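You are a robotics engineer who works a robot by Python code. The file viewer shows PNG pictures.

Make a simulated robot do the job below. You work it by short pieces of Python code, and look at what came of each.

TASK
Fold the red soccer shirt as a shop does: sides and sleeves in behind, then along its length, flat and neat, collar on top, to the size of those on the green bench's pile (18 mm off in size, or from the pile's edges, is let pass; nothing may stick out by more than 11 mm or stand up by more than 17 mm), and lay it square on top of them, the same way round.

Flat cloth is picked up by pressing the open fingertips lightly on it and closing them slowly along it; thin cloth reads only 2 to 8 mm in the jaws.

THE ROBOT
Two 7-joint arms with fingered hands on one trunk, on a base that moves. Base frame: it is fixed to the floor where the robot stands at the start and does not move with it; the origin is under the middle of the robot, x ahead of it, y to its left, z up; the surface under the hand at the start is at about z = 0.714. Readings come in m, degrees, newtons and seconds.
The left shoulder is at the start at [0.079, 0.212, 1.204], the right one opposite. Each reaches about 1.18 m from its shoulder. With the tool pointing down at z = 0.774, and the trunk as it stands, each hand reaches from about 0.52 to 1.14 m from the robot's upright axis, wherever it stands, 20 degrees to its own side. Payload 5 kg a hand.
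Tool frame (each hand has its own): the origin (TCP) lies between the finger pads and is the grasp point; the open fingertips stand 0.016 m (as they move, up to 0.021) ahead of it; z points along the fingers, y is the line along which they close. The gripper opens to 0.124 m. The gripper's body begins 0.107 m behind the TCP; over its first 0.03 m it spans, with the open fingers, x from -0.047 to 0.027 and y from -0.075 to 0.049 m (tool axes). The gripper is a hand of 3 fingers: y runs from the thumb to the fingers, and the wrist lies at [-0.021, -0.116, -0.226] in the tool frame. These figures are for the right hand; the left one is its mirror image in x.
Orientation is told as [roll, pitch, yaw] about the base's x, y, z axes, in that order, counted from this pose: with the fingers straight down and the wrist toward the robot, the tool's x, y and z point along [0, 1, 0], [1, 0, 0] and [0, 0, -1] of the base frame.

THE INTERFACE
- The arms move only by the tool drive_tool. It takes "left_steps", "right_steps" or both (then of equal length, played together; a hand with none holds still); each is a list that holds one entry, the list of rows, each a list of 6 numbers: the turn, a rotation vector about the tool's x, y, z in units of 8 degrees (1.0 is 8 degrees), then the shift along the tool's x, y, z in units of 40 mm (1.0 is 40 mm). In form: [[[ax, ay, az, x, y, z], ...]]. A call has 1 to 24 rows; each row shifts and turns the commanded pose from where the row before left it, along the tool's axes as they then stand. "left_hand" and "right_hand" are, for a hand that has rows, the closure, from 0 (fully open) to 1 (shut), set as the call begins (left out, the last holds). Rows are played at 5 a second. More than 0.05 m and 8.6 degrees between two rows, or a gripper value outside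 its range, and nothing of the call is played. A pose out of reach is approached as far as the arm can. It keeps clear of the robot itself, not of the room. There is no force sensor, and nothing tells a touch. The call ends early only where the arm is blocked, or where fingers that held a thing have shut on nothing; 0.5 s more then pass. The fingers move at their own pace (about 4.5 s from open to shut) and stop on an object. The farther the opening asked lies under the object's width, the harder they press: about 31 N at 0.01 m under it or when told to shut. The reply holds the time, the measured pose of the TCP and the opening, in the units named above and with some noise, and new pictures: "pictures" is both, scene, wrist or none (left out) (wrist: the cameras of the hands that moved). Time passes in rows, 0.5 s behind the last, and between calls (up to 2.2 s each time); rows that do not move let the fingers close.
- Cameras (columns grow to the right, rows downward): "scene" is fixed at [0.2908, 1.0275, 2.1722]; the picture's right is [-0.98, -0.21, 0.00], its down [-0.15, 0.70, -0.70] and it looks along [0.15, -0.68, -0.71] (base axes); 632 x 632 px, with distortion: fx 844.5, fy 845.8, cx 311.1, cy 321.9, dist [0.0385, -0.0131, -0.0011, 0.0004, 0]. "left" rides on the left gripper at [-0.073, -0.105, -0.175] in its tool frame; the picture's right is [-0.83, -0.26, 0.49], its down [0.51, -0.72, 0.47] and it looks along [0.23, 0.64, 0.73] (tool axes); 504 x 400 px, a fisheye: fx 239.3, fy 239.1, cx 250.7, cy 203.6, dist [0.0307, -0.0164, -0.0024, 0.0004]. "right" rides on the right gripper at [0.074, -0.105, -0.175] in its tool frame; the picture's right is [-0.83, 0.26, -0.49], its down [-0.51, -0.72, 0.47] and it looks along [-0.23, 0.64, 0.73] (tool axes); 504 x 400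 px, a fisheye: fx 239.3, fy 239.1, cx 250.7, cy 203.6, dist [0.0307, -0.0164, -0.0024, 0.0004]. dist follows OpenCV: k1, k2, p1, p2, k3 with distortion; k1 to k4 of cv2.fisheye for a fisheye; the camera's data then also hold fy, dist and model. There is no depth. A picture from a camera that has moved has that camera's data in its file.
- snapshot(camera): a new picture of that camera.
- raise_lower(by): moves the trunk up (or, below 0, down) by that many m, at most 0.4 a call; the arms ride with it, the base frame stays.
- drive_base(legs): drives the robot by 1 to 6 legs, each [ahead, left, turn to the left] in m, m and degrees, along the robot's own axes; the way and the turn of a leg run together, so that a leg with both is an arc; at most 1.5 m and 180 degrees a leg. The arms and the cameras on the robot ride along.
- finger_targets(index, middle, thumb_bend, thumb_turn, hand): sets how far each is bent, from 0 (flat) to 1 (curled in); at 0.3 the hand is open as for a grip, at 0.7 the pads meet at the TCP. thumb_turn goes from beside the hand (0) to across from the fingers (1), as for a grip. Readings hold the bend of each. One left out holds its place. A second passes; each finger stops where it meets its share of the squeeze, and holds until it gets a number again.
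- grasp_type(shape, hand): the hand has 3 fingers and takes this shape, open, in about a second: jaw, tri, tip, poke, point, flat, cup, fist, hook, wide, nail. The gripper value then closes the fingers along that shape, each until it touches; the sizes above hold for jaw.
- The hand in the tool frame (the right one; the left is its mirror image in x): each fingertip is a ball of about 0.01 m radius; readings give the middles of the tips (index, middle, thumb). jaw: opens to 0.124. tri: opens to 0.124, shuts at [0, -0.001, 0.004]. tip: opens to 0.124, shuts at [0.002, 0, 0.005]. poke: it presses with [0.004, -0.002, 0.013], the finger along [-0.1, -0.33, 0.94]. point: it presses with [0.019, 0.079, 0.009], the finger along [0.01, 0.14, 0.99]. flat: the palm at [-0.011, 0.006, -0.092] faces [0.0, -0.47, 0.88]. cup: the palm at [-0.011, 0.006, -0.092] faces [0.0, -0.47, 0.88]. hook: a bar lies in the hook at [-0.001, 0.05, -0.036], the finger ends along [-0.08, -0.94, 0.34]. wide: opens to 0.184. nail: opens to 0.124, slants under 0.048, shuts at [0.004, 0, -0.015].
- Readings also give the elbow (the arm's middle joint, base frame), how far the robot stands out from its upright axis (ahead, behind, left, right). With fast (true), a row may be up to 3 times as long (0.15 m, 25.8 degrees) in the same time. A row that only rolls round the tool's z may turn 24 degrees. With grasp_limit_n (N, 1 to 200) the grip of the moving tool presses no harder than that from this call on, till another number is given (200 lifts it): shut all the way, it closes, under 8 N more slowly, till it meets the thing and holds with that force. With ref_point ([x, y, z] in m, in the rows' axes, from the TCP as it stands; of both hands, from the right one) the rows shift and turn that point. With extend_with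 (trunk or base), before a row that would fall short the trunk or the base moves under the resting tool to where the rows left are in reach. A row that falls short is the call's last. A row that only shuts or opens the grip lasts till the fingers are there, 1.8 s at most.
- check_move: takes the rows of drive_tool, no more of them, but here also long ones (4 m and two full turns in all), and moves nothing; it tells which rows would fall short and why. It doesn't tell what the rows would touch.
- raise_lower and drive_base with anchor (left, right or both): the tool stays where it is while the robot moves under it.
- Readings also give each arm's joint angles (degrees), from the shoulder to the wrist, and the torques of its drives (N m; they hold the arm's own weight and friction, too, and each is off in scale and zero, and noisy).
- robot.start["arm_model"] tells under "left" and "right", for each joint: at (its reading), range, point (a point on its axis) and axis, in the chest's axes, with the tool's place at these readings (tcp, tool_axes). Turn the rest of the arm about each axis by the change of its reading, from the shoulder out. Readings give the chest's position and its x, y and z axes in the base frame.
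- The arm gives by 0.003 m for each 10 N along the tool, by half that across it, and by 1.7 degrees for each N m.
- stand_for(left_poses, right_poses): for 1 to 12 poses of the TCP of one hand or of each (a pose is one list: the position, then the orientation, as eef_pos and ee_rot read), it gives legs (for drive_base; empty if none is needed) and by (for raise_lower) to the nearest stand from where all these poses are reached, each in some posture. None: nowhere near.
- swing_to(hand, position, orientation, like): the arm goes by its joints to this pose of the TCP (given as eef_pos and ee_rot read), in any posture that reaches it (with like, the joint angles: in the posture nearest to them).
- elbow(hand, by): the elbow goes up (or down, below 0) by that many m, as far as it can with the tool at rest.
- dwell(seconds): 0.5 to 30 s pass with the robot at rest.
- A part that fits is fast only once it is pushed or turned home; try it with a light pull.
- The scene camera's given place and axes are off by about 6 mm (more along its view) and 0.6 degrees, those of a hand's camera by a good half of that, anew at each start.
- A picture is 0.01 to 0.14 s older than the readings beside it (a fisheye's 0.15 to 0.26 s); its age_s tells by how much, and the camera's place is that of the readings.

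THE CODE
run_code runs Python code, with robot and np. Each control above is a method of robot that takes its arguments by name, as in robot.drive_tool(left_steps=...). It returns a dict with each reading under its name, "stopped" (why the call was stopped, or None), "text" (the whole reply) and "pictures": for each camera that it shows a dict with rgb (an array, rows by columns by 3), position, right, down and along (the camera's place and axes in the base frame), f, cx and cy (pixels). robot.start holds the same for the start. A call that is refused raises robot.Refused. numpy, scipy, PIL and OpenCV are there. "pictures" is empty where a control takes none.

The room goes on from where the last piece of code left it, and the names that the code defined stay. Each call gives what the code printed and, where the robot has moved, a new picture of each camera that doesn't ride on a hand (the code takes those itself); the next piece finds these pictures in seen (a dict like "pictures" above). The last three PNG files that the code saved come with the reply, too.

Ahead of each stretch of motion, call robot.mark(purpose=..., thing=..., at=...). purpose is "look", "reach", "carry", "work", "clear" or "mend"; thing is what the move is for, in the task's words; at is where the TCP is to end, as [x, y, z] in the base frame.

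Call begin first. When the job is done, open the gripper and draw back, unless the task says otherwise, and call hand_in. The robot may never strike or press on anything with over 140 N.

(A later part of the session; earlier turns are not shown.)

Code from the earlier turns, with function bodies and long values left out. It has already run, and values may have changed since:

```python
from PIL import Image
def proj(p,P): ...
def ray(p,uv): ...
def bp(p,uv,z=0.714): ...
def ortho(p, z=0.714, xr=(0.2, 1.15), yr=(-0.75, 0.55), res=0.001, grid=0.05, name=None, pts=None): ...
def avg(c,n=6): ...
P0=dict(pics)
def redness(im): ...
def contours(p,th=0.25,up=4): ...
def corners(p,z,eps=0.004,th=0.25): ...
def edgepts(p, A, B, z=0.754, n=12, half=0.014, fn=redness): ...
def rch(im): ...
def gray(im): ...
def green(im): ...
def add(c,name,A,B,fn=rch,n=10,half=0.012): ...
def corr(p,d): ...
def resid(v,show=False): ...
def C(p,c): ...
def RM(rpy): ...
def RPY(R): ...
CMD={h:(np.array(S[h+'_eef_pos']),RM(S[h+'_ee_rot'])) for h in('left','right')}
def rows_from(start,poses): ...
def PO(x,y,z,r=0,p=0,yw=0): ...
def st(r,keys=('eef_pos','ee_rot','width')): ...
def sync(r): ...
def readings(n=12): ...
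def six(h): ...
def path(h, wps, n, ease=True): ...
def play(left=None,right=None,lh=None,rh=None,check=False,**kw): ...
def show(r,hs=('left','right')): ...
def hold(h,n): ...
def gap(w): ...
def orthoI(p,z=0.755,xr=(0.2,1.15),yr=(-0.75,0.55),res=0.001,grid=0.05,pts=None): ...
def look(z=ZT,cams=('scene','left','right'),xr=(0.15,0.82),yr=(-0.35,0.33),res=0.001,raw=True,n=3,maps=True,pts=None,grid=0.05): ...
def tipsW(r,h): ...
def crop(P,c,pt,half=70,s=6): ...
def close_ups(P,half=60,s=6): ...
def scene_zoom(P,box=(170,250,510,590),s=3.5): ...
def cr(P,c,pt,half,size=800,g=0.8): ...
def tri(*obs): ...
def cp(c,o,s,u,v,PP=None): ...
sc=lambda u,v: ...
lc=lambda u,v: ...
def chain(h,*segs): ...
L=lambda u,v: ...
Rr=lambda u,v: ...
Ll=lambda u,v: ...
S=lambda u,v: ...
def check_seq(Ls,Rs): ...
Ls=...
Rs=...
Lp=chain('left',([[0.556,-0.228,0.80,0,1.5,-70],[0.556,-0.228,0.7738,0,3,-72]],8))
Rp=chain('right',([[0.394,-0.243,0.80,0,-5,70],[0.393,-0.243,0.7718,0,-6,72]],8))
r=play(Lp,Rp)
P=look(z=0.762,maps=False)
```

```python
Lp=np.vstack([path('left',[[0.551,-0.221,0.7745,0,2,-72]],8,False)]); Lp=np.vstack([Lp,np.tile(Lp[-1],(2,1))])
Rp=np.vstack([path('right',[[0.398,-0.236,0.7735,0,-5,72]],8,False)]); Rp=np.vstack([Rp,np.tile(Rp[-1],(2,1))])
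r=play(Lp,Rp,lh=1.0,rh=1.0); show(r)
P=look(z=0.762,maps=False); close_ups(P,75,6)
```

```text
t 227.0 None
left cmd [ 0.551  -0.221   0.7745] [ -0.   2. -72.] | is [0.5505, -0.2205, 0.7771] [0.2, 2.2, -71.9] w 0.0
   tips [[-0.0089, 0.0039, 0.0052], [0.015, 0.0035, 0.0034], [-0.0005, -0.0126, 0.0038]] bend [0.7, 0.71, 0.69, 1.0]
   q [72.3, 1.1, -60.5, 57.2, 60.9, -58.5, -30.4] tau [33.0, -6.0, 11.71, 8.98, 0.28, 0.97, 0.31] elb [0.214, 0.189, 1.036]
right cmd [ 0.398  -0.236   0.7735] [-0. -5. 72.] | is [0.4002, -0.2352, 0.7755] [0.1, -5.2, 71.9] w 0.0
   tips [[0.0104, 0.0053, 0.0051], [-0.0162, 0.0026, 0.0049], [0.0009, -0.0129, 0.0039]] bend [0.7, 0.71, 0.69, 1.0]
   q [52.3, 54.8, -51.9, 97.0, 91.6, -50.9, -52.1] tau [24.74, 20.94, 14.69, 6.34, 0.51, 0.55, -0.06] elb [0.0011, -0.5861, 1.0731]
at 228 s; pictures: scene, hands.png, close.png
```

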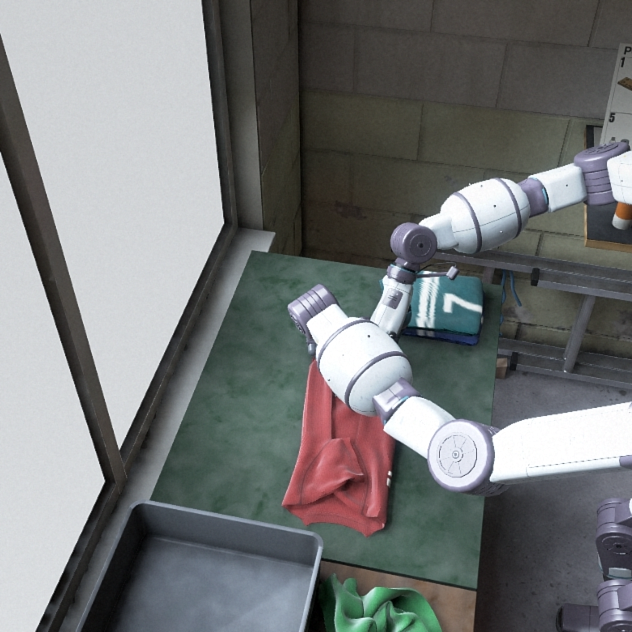

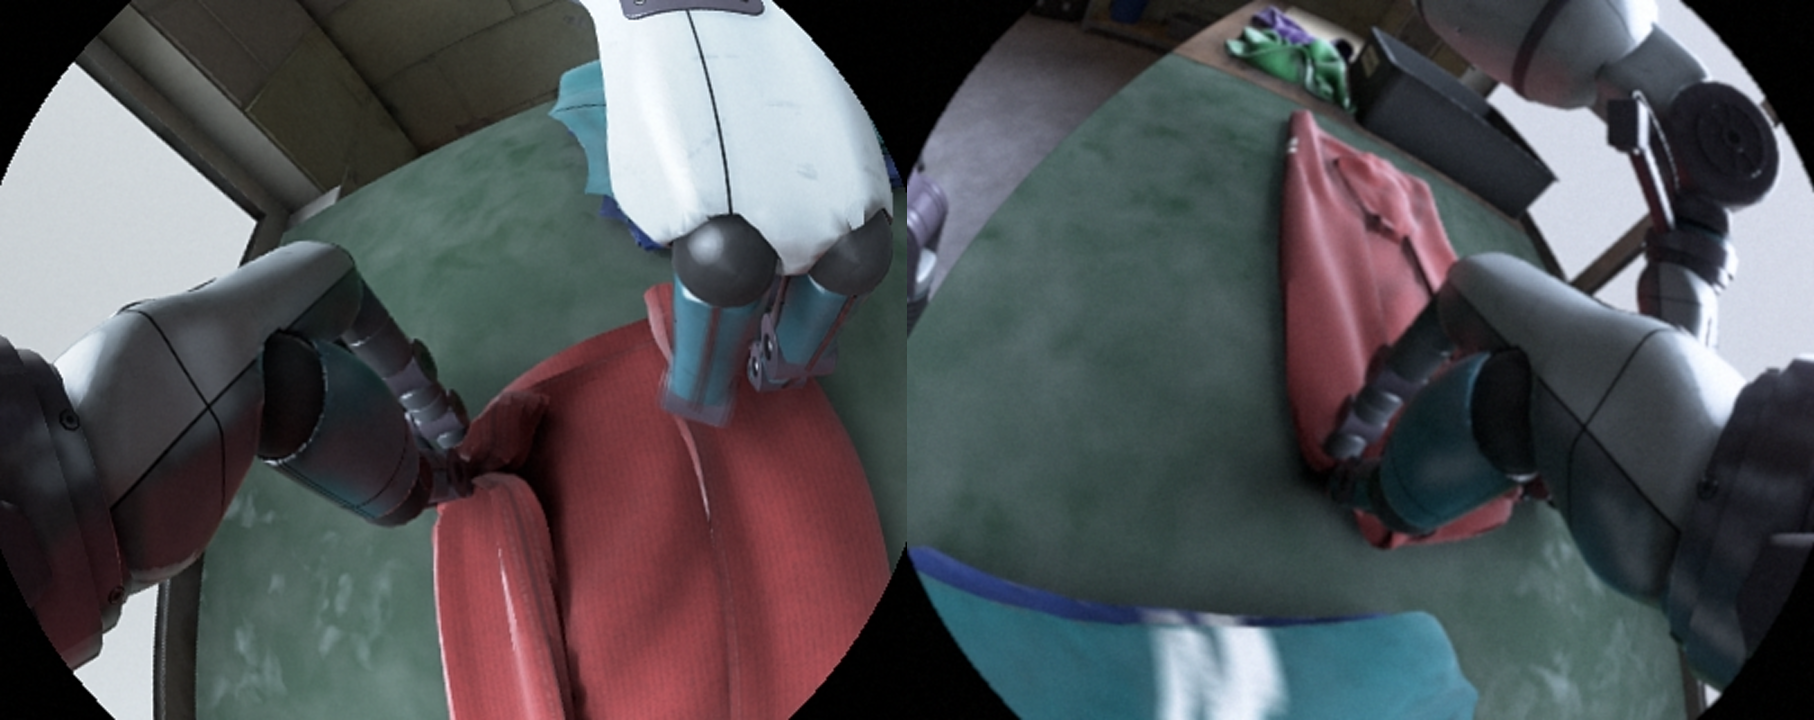

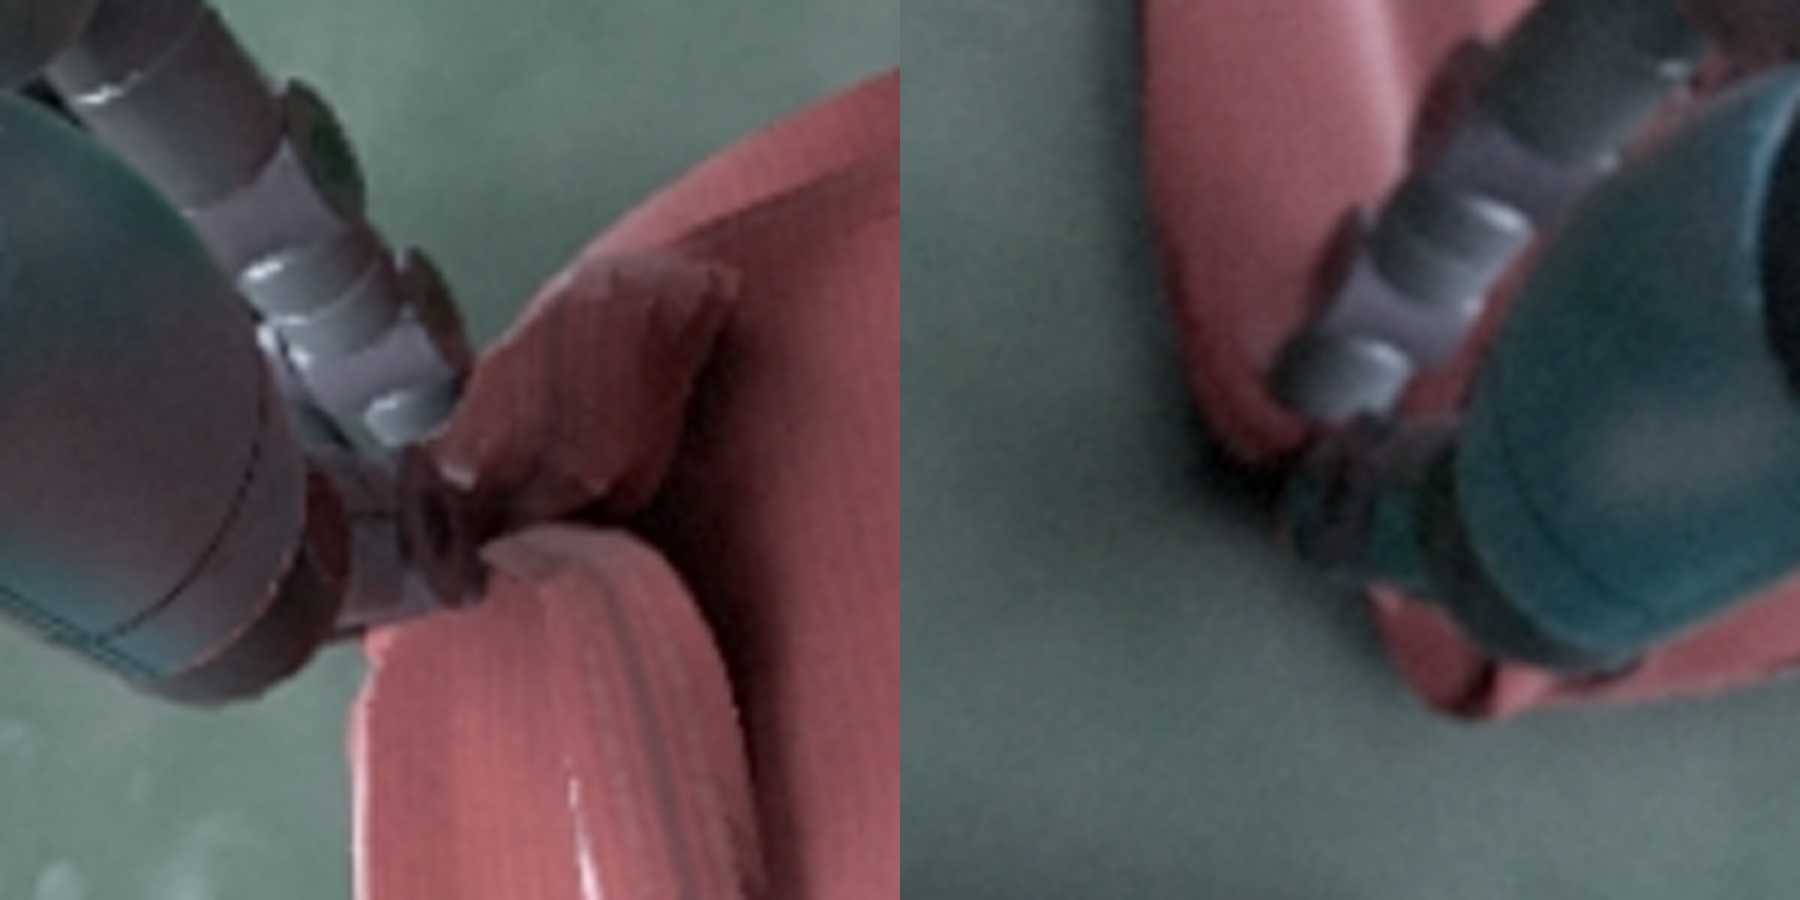

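```python
Image.fromarray(orthoI(P['scene'],0.762,(0.28,0.62),(-0.15,0.27),0.0004,0.02)).save('m7.png')
print(P0.keys() if isinstance(P0,dict) else type(P0))
Image.fromarray(np.hstack([orthoI(C(P0['scene'],'scene') if 'corrected' not in P0['scene'] else P0['scene'],z,(0.17,0.5),(-0.55,-0.27),0.0004,0.02) for z in(0.79,)])).save('m8.png')
print(P0['scene']['position'],P['scene']['position'])
```

```text
dict_keys(['scene', 'left', 'right'])
[0.2908 1.0275 2.1722] [0.2911 1.0218 2.1654]
at 228 s; pictures: m7.png, m8.png
```

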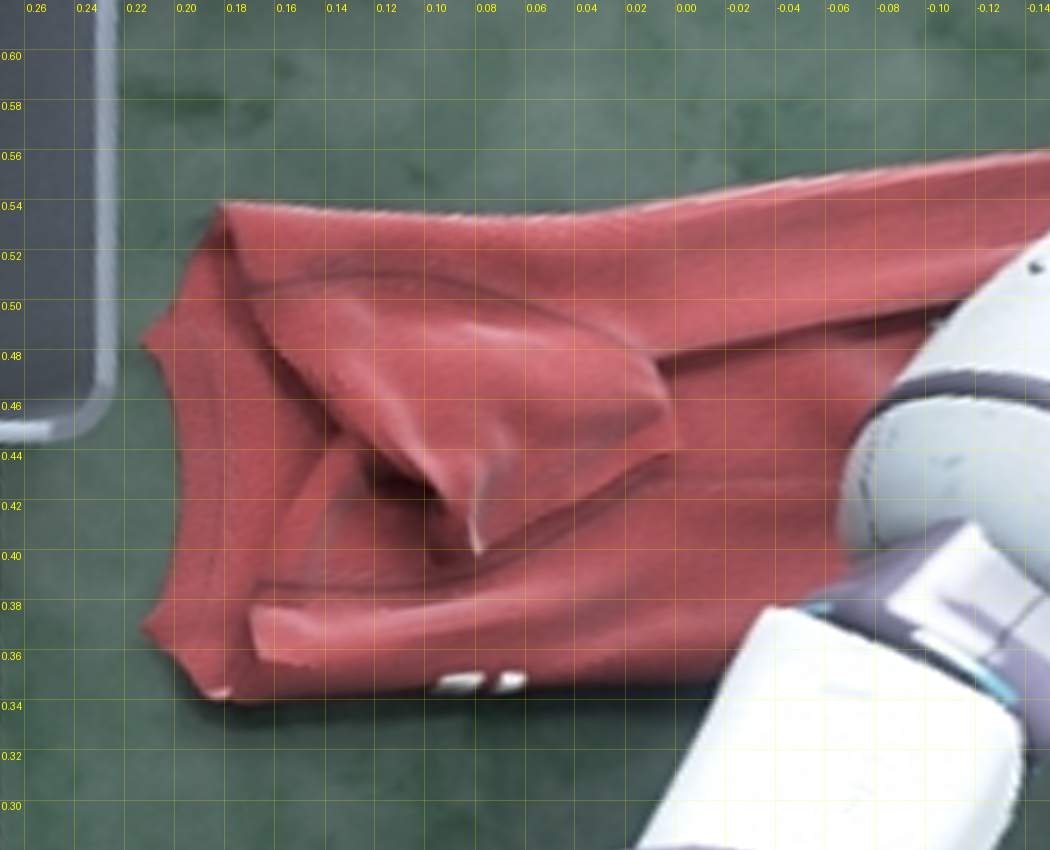

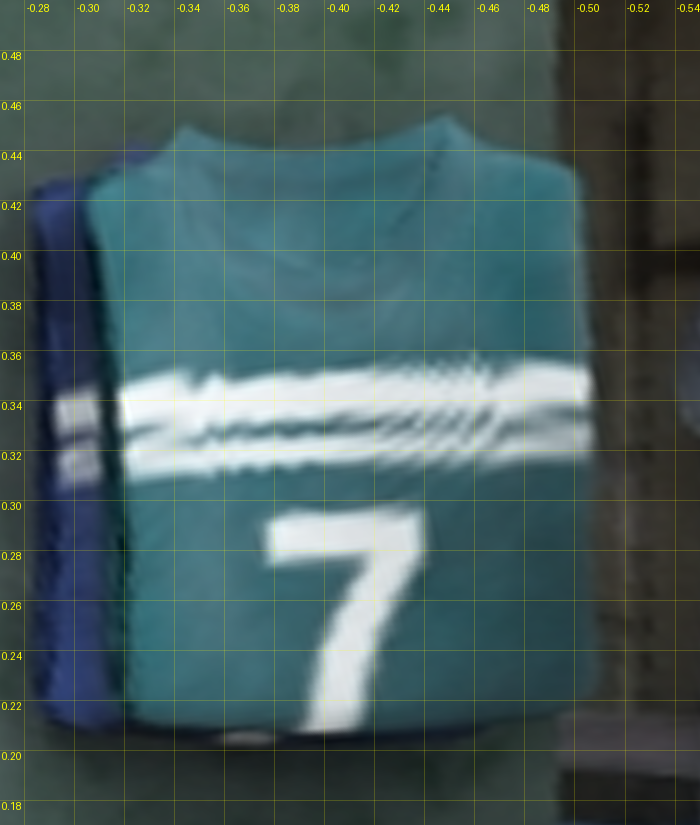

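```python
robot.mark(purpose='work',thing='red shirt (fold along its length)',at=[0.514,0.145,0.80])
Lp=path('left',[[0.550,-0.203,0.815,0,1,-72],[0.543,-0.135,0.895,0,-1,-72],[0.533,-0.04,0.945,0,-3,-72],[0.527,0.01,0.94,0,-5,-72]],16)
Rp=path('right',[[0.397,-0.217,0.816,0,-4,72],[0.390,-0.145,0.90,0,-2,72],[0.380,-0.045,0.953,0,0,72],[0.374,0.007,0.946,0,2,72]],16)
play(Lp,Rp,check=True)
r=play(Lp,Rp); show(r)
P=look(z=0.762,maps=False); scene_zoom(P)
```

```text
left_steps max step 0.026 0.6
right_steps max step 0.027 0.6
['every row is in reach']
t 231.4 None
left cmd [0.527 0.01  0.94 ] [  0.  -5. -72.] | is [0.5267, 0.0103, 0.9411] [0.1, -4.8, -72.0] w 0.0
   tips [[-0.0103, 0.0026, 0.0047], [0.0163, -0.0008, 0.0036], [-0.0005, -0.0126, 0.0038]] bend [0.7, 0.72, 0.69, 1.0]
   q [69.6, 28.4, -47.7, 89.9, 73.8, -69.7, -29.9] tau [32.18, 5.43, 16.31, 7.3, 0.41, 1.06, 0.44] elb [0.1698, 0.4149, 1.05]
right cmd [0.374 0.007 0.946] [ 0.  2. 72.] | is [0.3758, 0.0069, 0.9462] [0.1, 1.7, 71.8] w 0.0
   tips [[0.0081, 0.0058, 0.0048], [-0.018, 0.0005, 0.0042], [-0.0014, -0.0118, 0.0037]] bend [0.7, 0.72, 0.7, 1.0]
   q [70.6, 36.8, -58.9, 113.1, 68.1, -70.7, -8.1] tau [32.66, 5.79, 16.58, 7.95, 0.18, 1.39, 0.03] elb [0.1439, -0.4751, 1.0719]
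at 232 s; pictures: scene, hands.png, zoom.png
```

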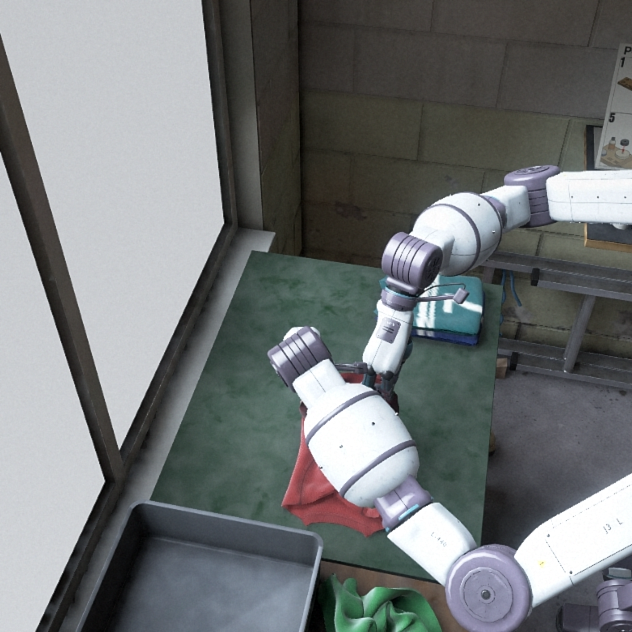

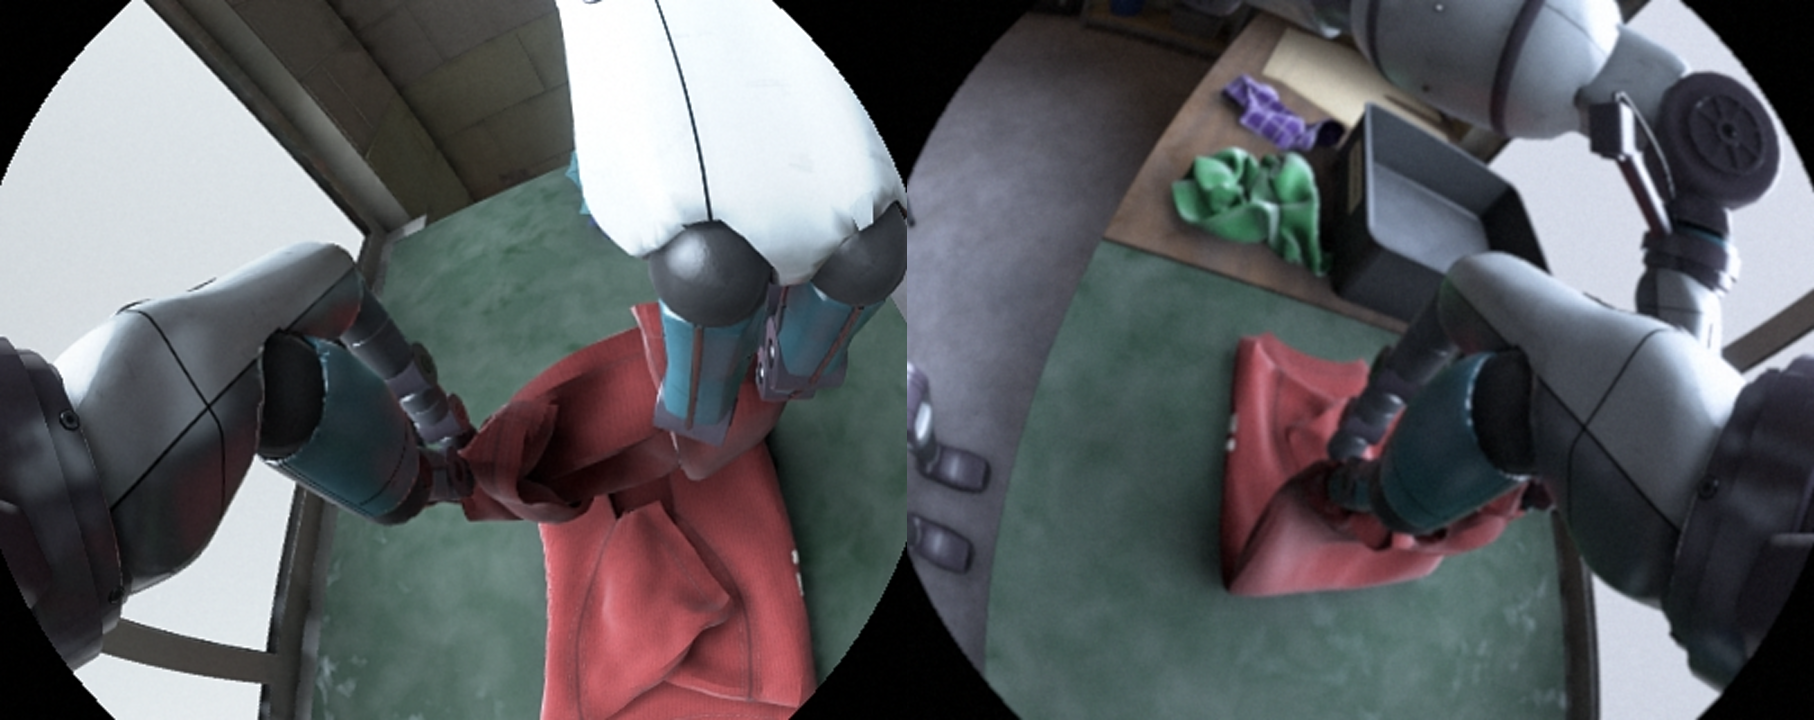

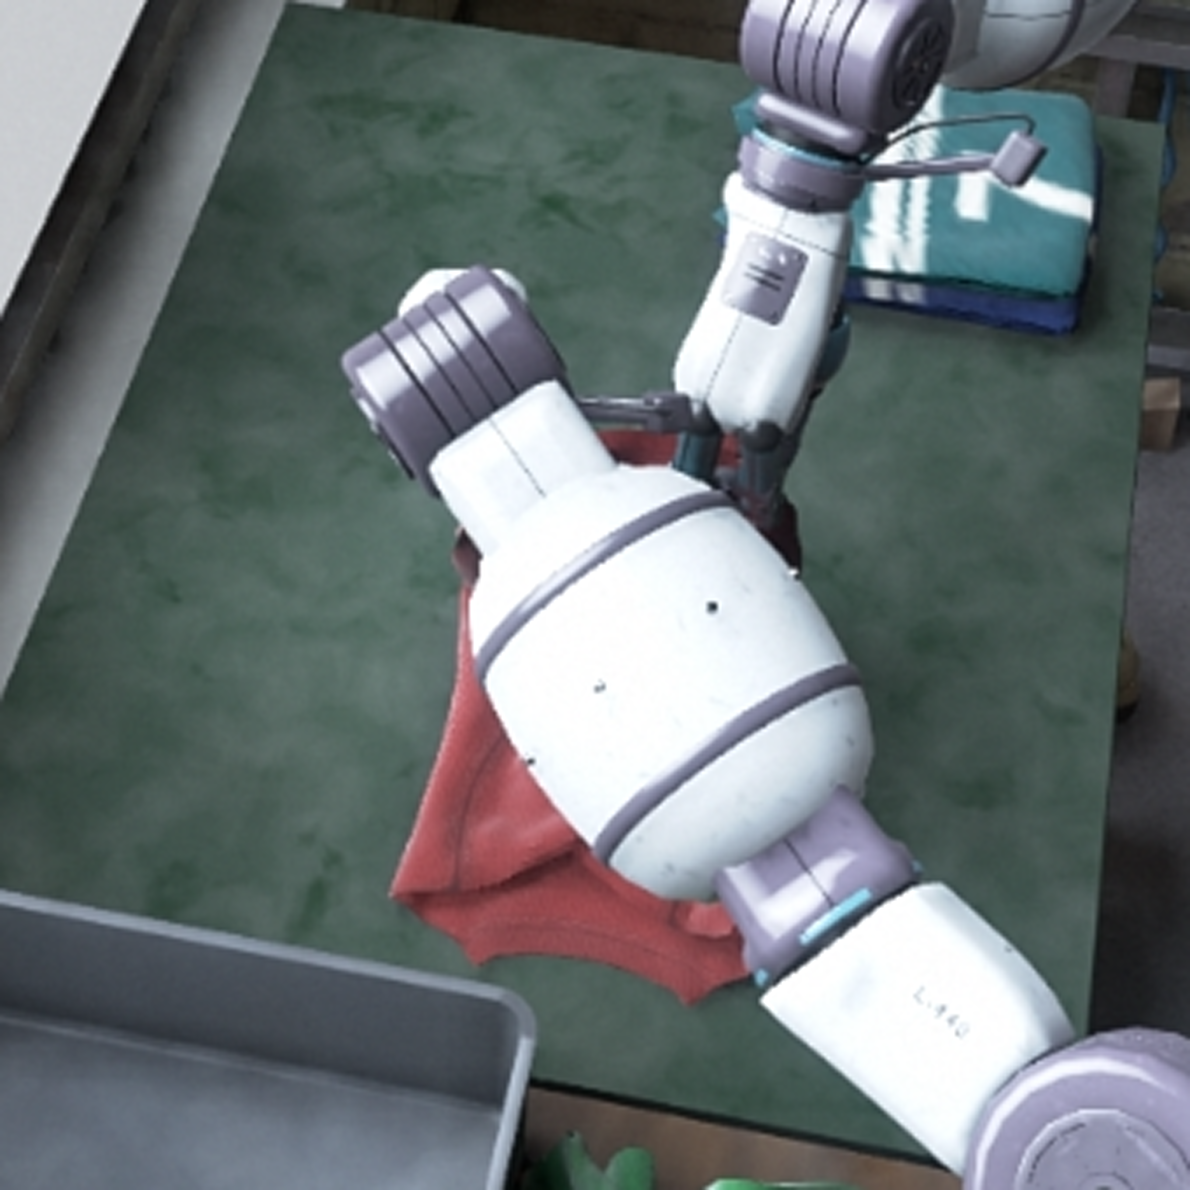

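```python
Image.fromarray(np.hstack([orthoI(P[c],0.762,(0.28,0.62),(-0.12,0.27),0.00065,0.02) for c in ('scene','left','right')])).save('m9.png')
Image.fromarray(np.hstack([cr(P,'left',[0.45,0.03,0.87],110,880,0.65),cr(P,'right',[0.42,0.0,0.82],110,880,0.65)])).save('c10.png')
```

```text
left origin 243 165 scale 4.0
right origin 127 180 scale 4.0
at 232 s; pictures: m9.png, c10.png
```

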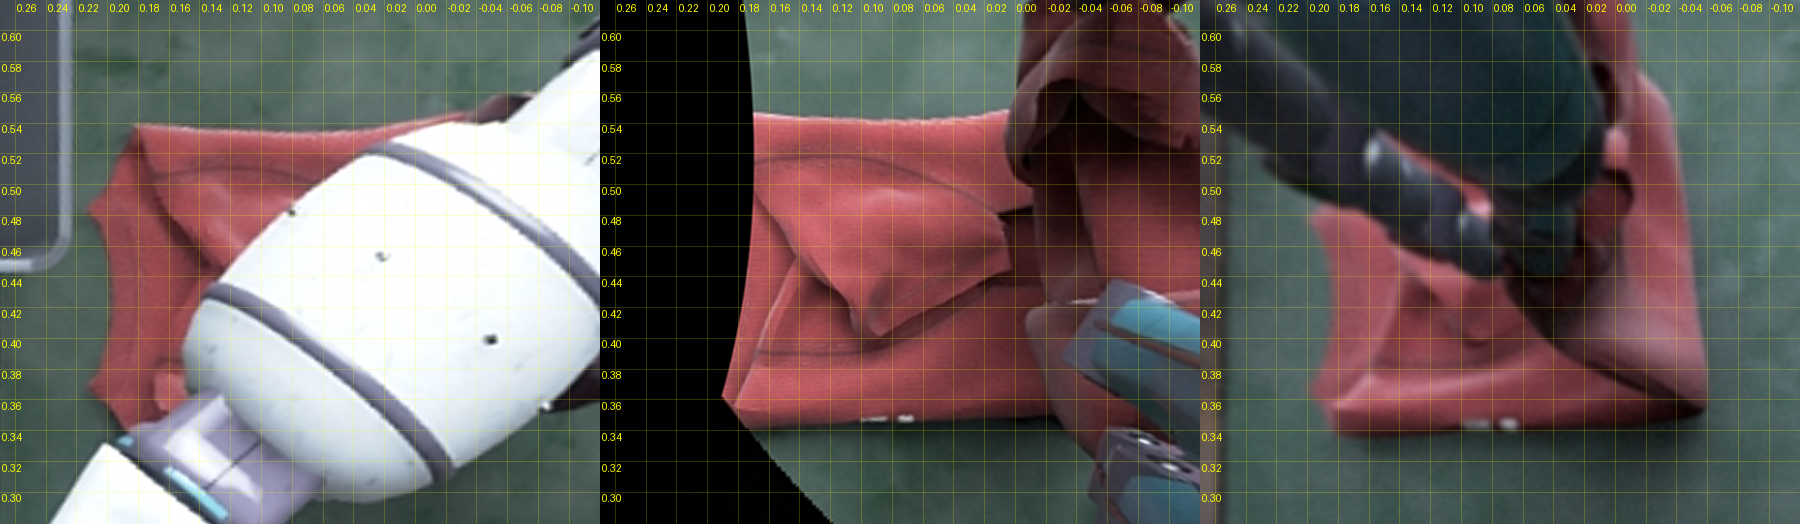

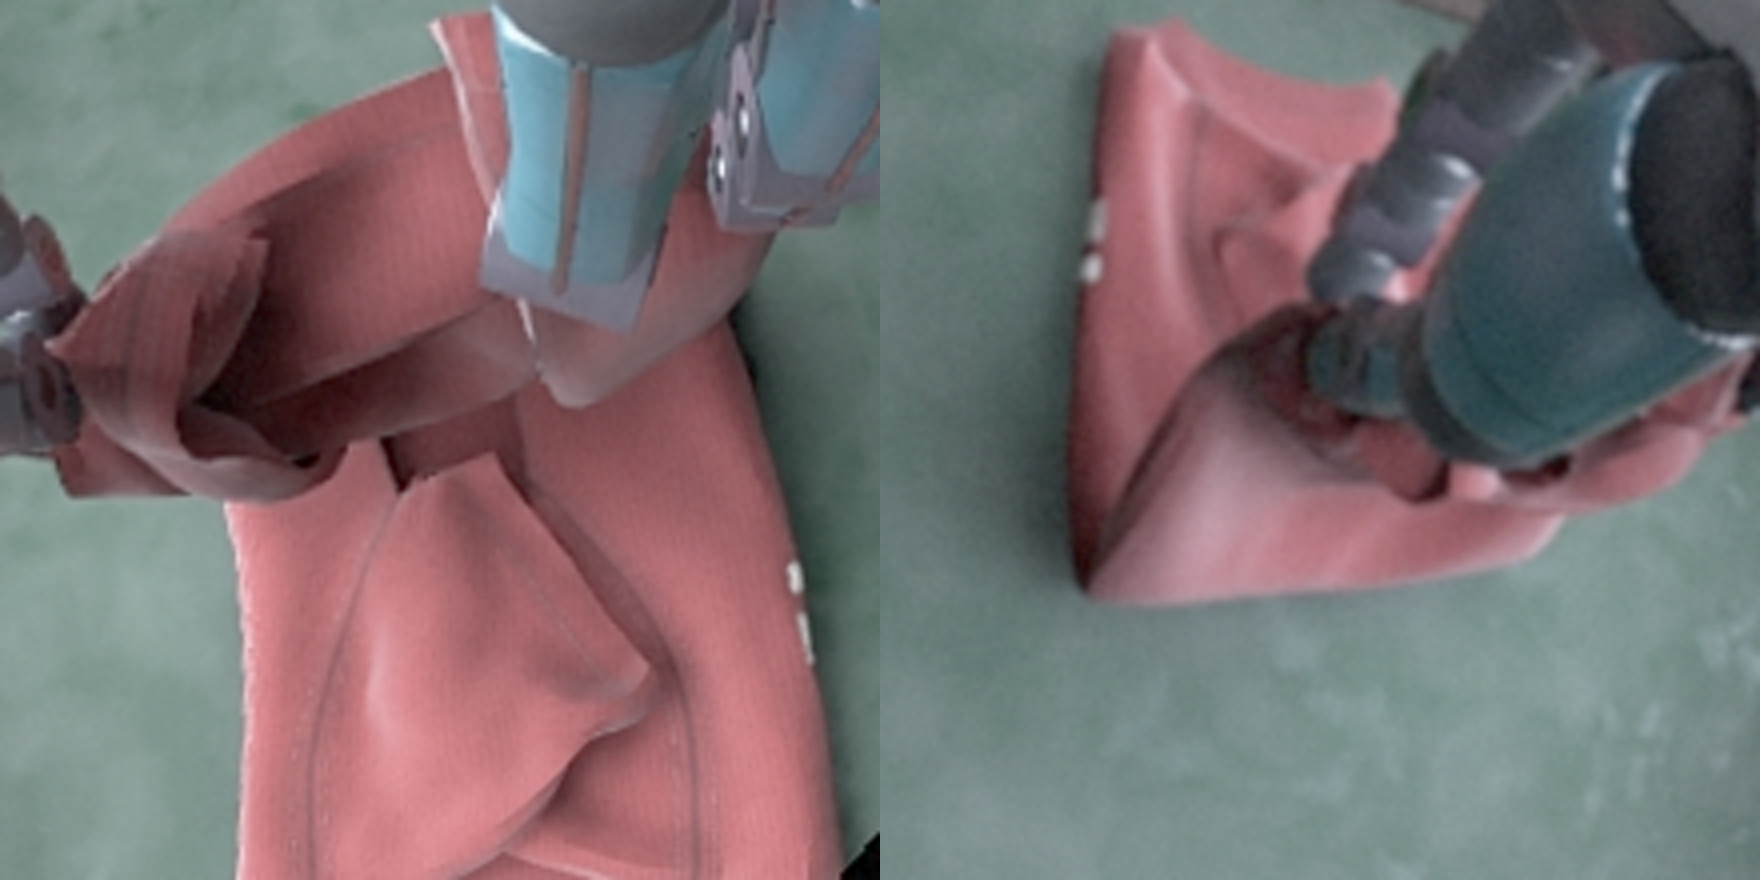

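```python
Lp=path('left',[[0.524,0.035,0.950,0,-6,-72],[0.519,0.10,0.908,0,-10,-72],[0.516,0.128,0.855,0,-12,-72]],11)
Rp=path('right',[[0.371,0.037,0.967,0,3,72],[0.366,0.105,0.918,0,6,72],[0.363,0.132,0.858,0,8,72]],11)
play(Lp,Rp,check=True)
r=play(Lp,Rp); show(r)
P=look(z=0.762,maps=False); scene_zoom(P)
Image.fromarray(np.hstack([orthoI(P[c],0.768,(0.28,0.62),(-0.12,0.27),0.00065,0.02) for c in ('scene','left','right')])).save('m9.png')
```

```text
left_steps max step 0.021 1.1
right_steps max step 0.024 0.8
['every row is in reach']
t 237.0 None
left cmd [0.516 0.128 0.855] [  0. -12. -72.] | is [0.5164, 0.1287, 0.8564] [0.0, -11.9, -72.1] w 0.0
   tips [[-0.0103, 0.0026, 0.0047], [0.0163, -0.0008, 0.0036], [-0.0005, -0.0126, 0.0038]] bend [0.7, 0.72, 0.69, 1.0]
   q [58.1, 37.1, -40.7, 87.0, 85.5, -62.3, -49.2] tau [28.4, 14.34, 16.62, 8.26, 0.7, 1.05, 0.46] elb [0.0909, 0.4809, 1.0178]
right cmd [0.363 0.132 0.858] [ 0.  8. 72.] | is [0.3653, 0.1317, 0.8583] [0.1, 7.8, 71.9] w 0.0
   tips [[0.009, 0.005, 0.0044], [-0.018, 0.0005, 0.0042], [-0.0014, -0.0118, 0.0037]] bend [0.7, 0.72, 0.7, 1.0]
   q [70.9, 21.6, -69.0, 102.3, 56.3, -71.6, -1.4] tau [34.05, -0.77, 15.7, 9.39, 0.02, 1.19, 0.11] elb [0.1859, -0.3571, 1.0348]
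at 238 s; pictures: scene, hands.png, zoom.png, m9.png
```

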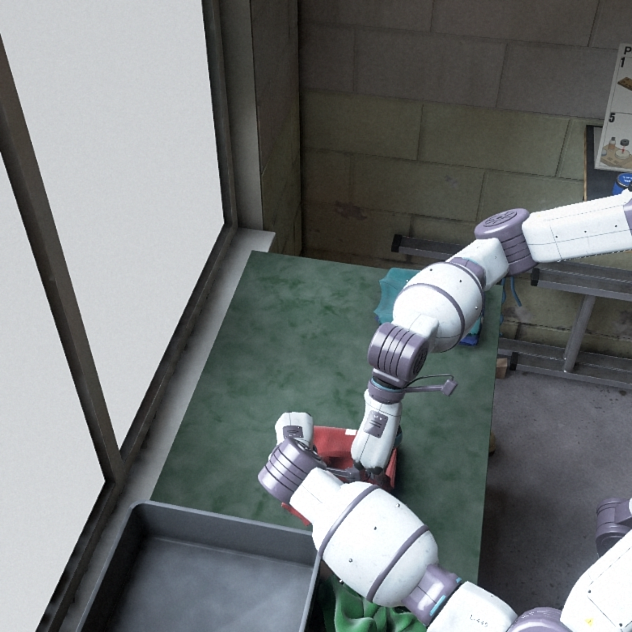

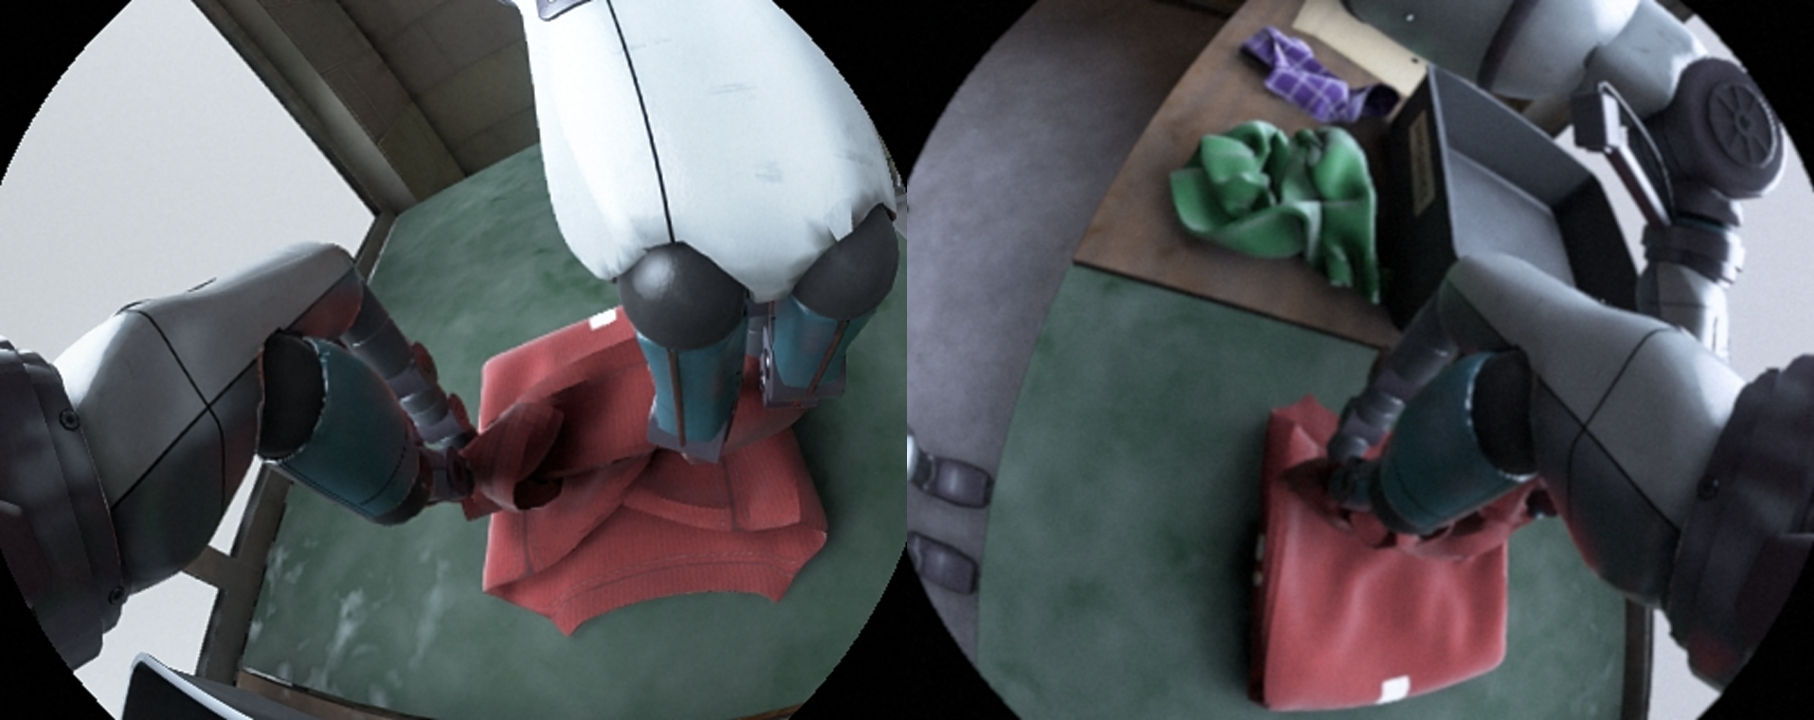

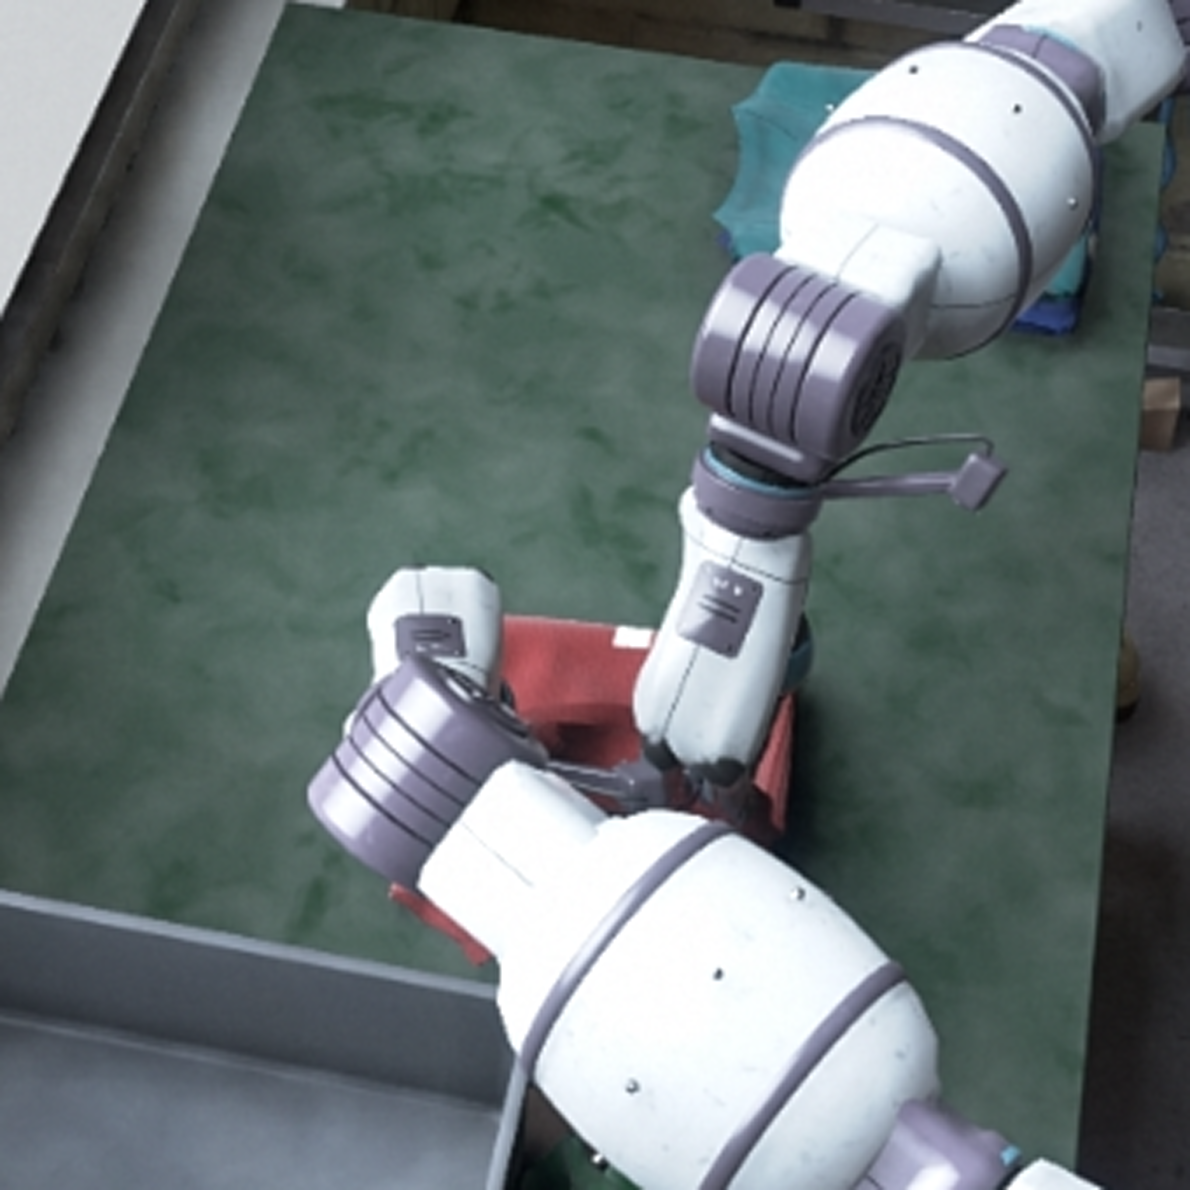

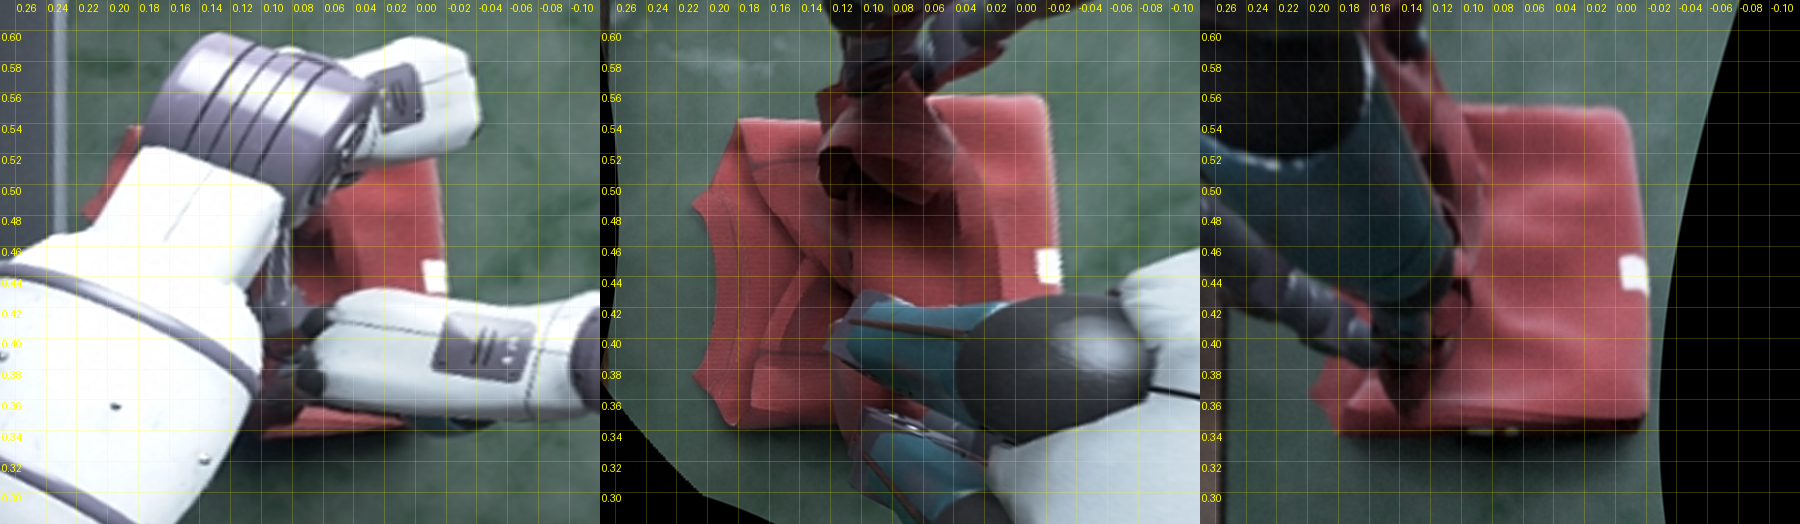

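```python
Lp=path('left',[[0.515,0.146,0.828,0,-9,-72],[0.514,0.156,0.804,0,-6,-72]],6)
Rp=path('right',[[0.362,0.150,0.83,0,6,72],[0.361,0.160,0.803,0,4,72]],6)
r=play(Lp,Rp); show(r)
P=look(z=0.762,maps=False); scene_zoom(P)
Image.fromarray(np.hstack([orthoI(P[c],0.775,(0.28,0.62),(-0.12,0.27),0.00065,0.02) for c in ('scene','left','right')])).save('m9.png')
```

```text
t 241.3 None
left cmd [0.514 0.156 0.804] [  0.  -6. -72.] | is [0.5139, 0.1568, 0.8047] [-0.1, -6.1, -72.2] w 0.0
   tips [[-0.0103, 0.0026, 0.0047], [0.0163, -0.0008, 0.0036], [-0.0005, -0.0126, 0.0038]] bend [0.7, 0.72, 0.69, 1.0]
   q [57.8, 37.0, -42.9, 83.1, 82.4, -63.4, -51.1] tau [28.49, 14.7, 15.7, 7.88, 0.65, 0.83, 0.43] elb [0.0889, 0.48, 1.0161]
right cmd [0.361 0.16  0.803] [-0.  4. 72.] | is [0.363, 0.1604, 0.8028] [0.1, 4.1, 71.9] w 0.0
   tips [[0.009, 0.005, 0.0044], [-0.018, 0.0005, 0.0042], [-0.0014, -0.0109, 0.0038]] bend [0.7, 0.72, 0.7, 1.0]
   q [66.5, 19.7, -70.2, 98.3, 52.4, -64.3, -3.6] tau [33.94, -2.33, 15.56, 10.82, 0.06, 1.32, 0.07] elb [0.167, -0.342, 1.0041]
at 242 s; pictures: scene, hands.png, zoom.png, m9.png
```

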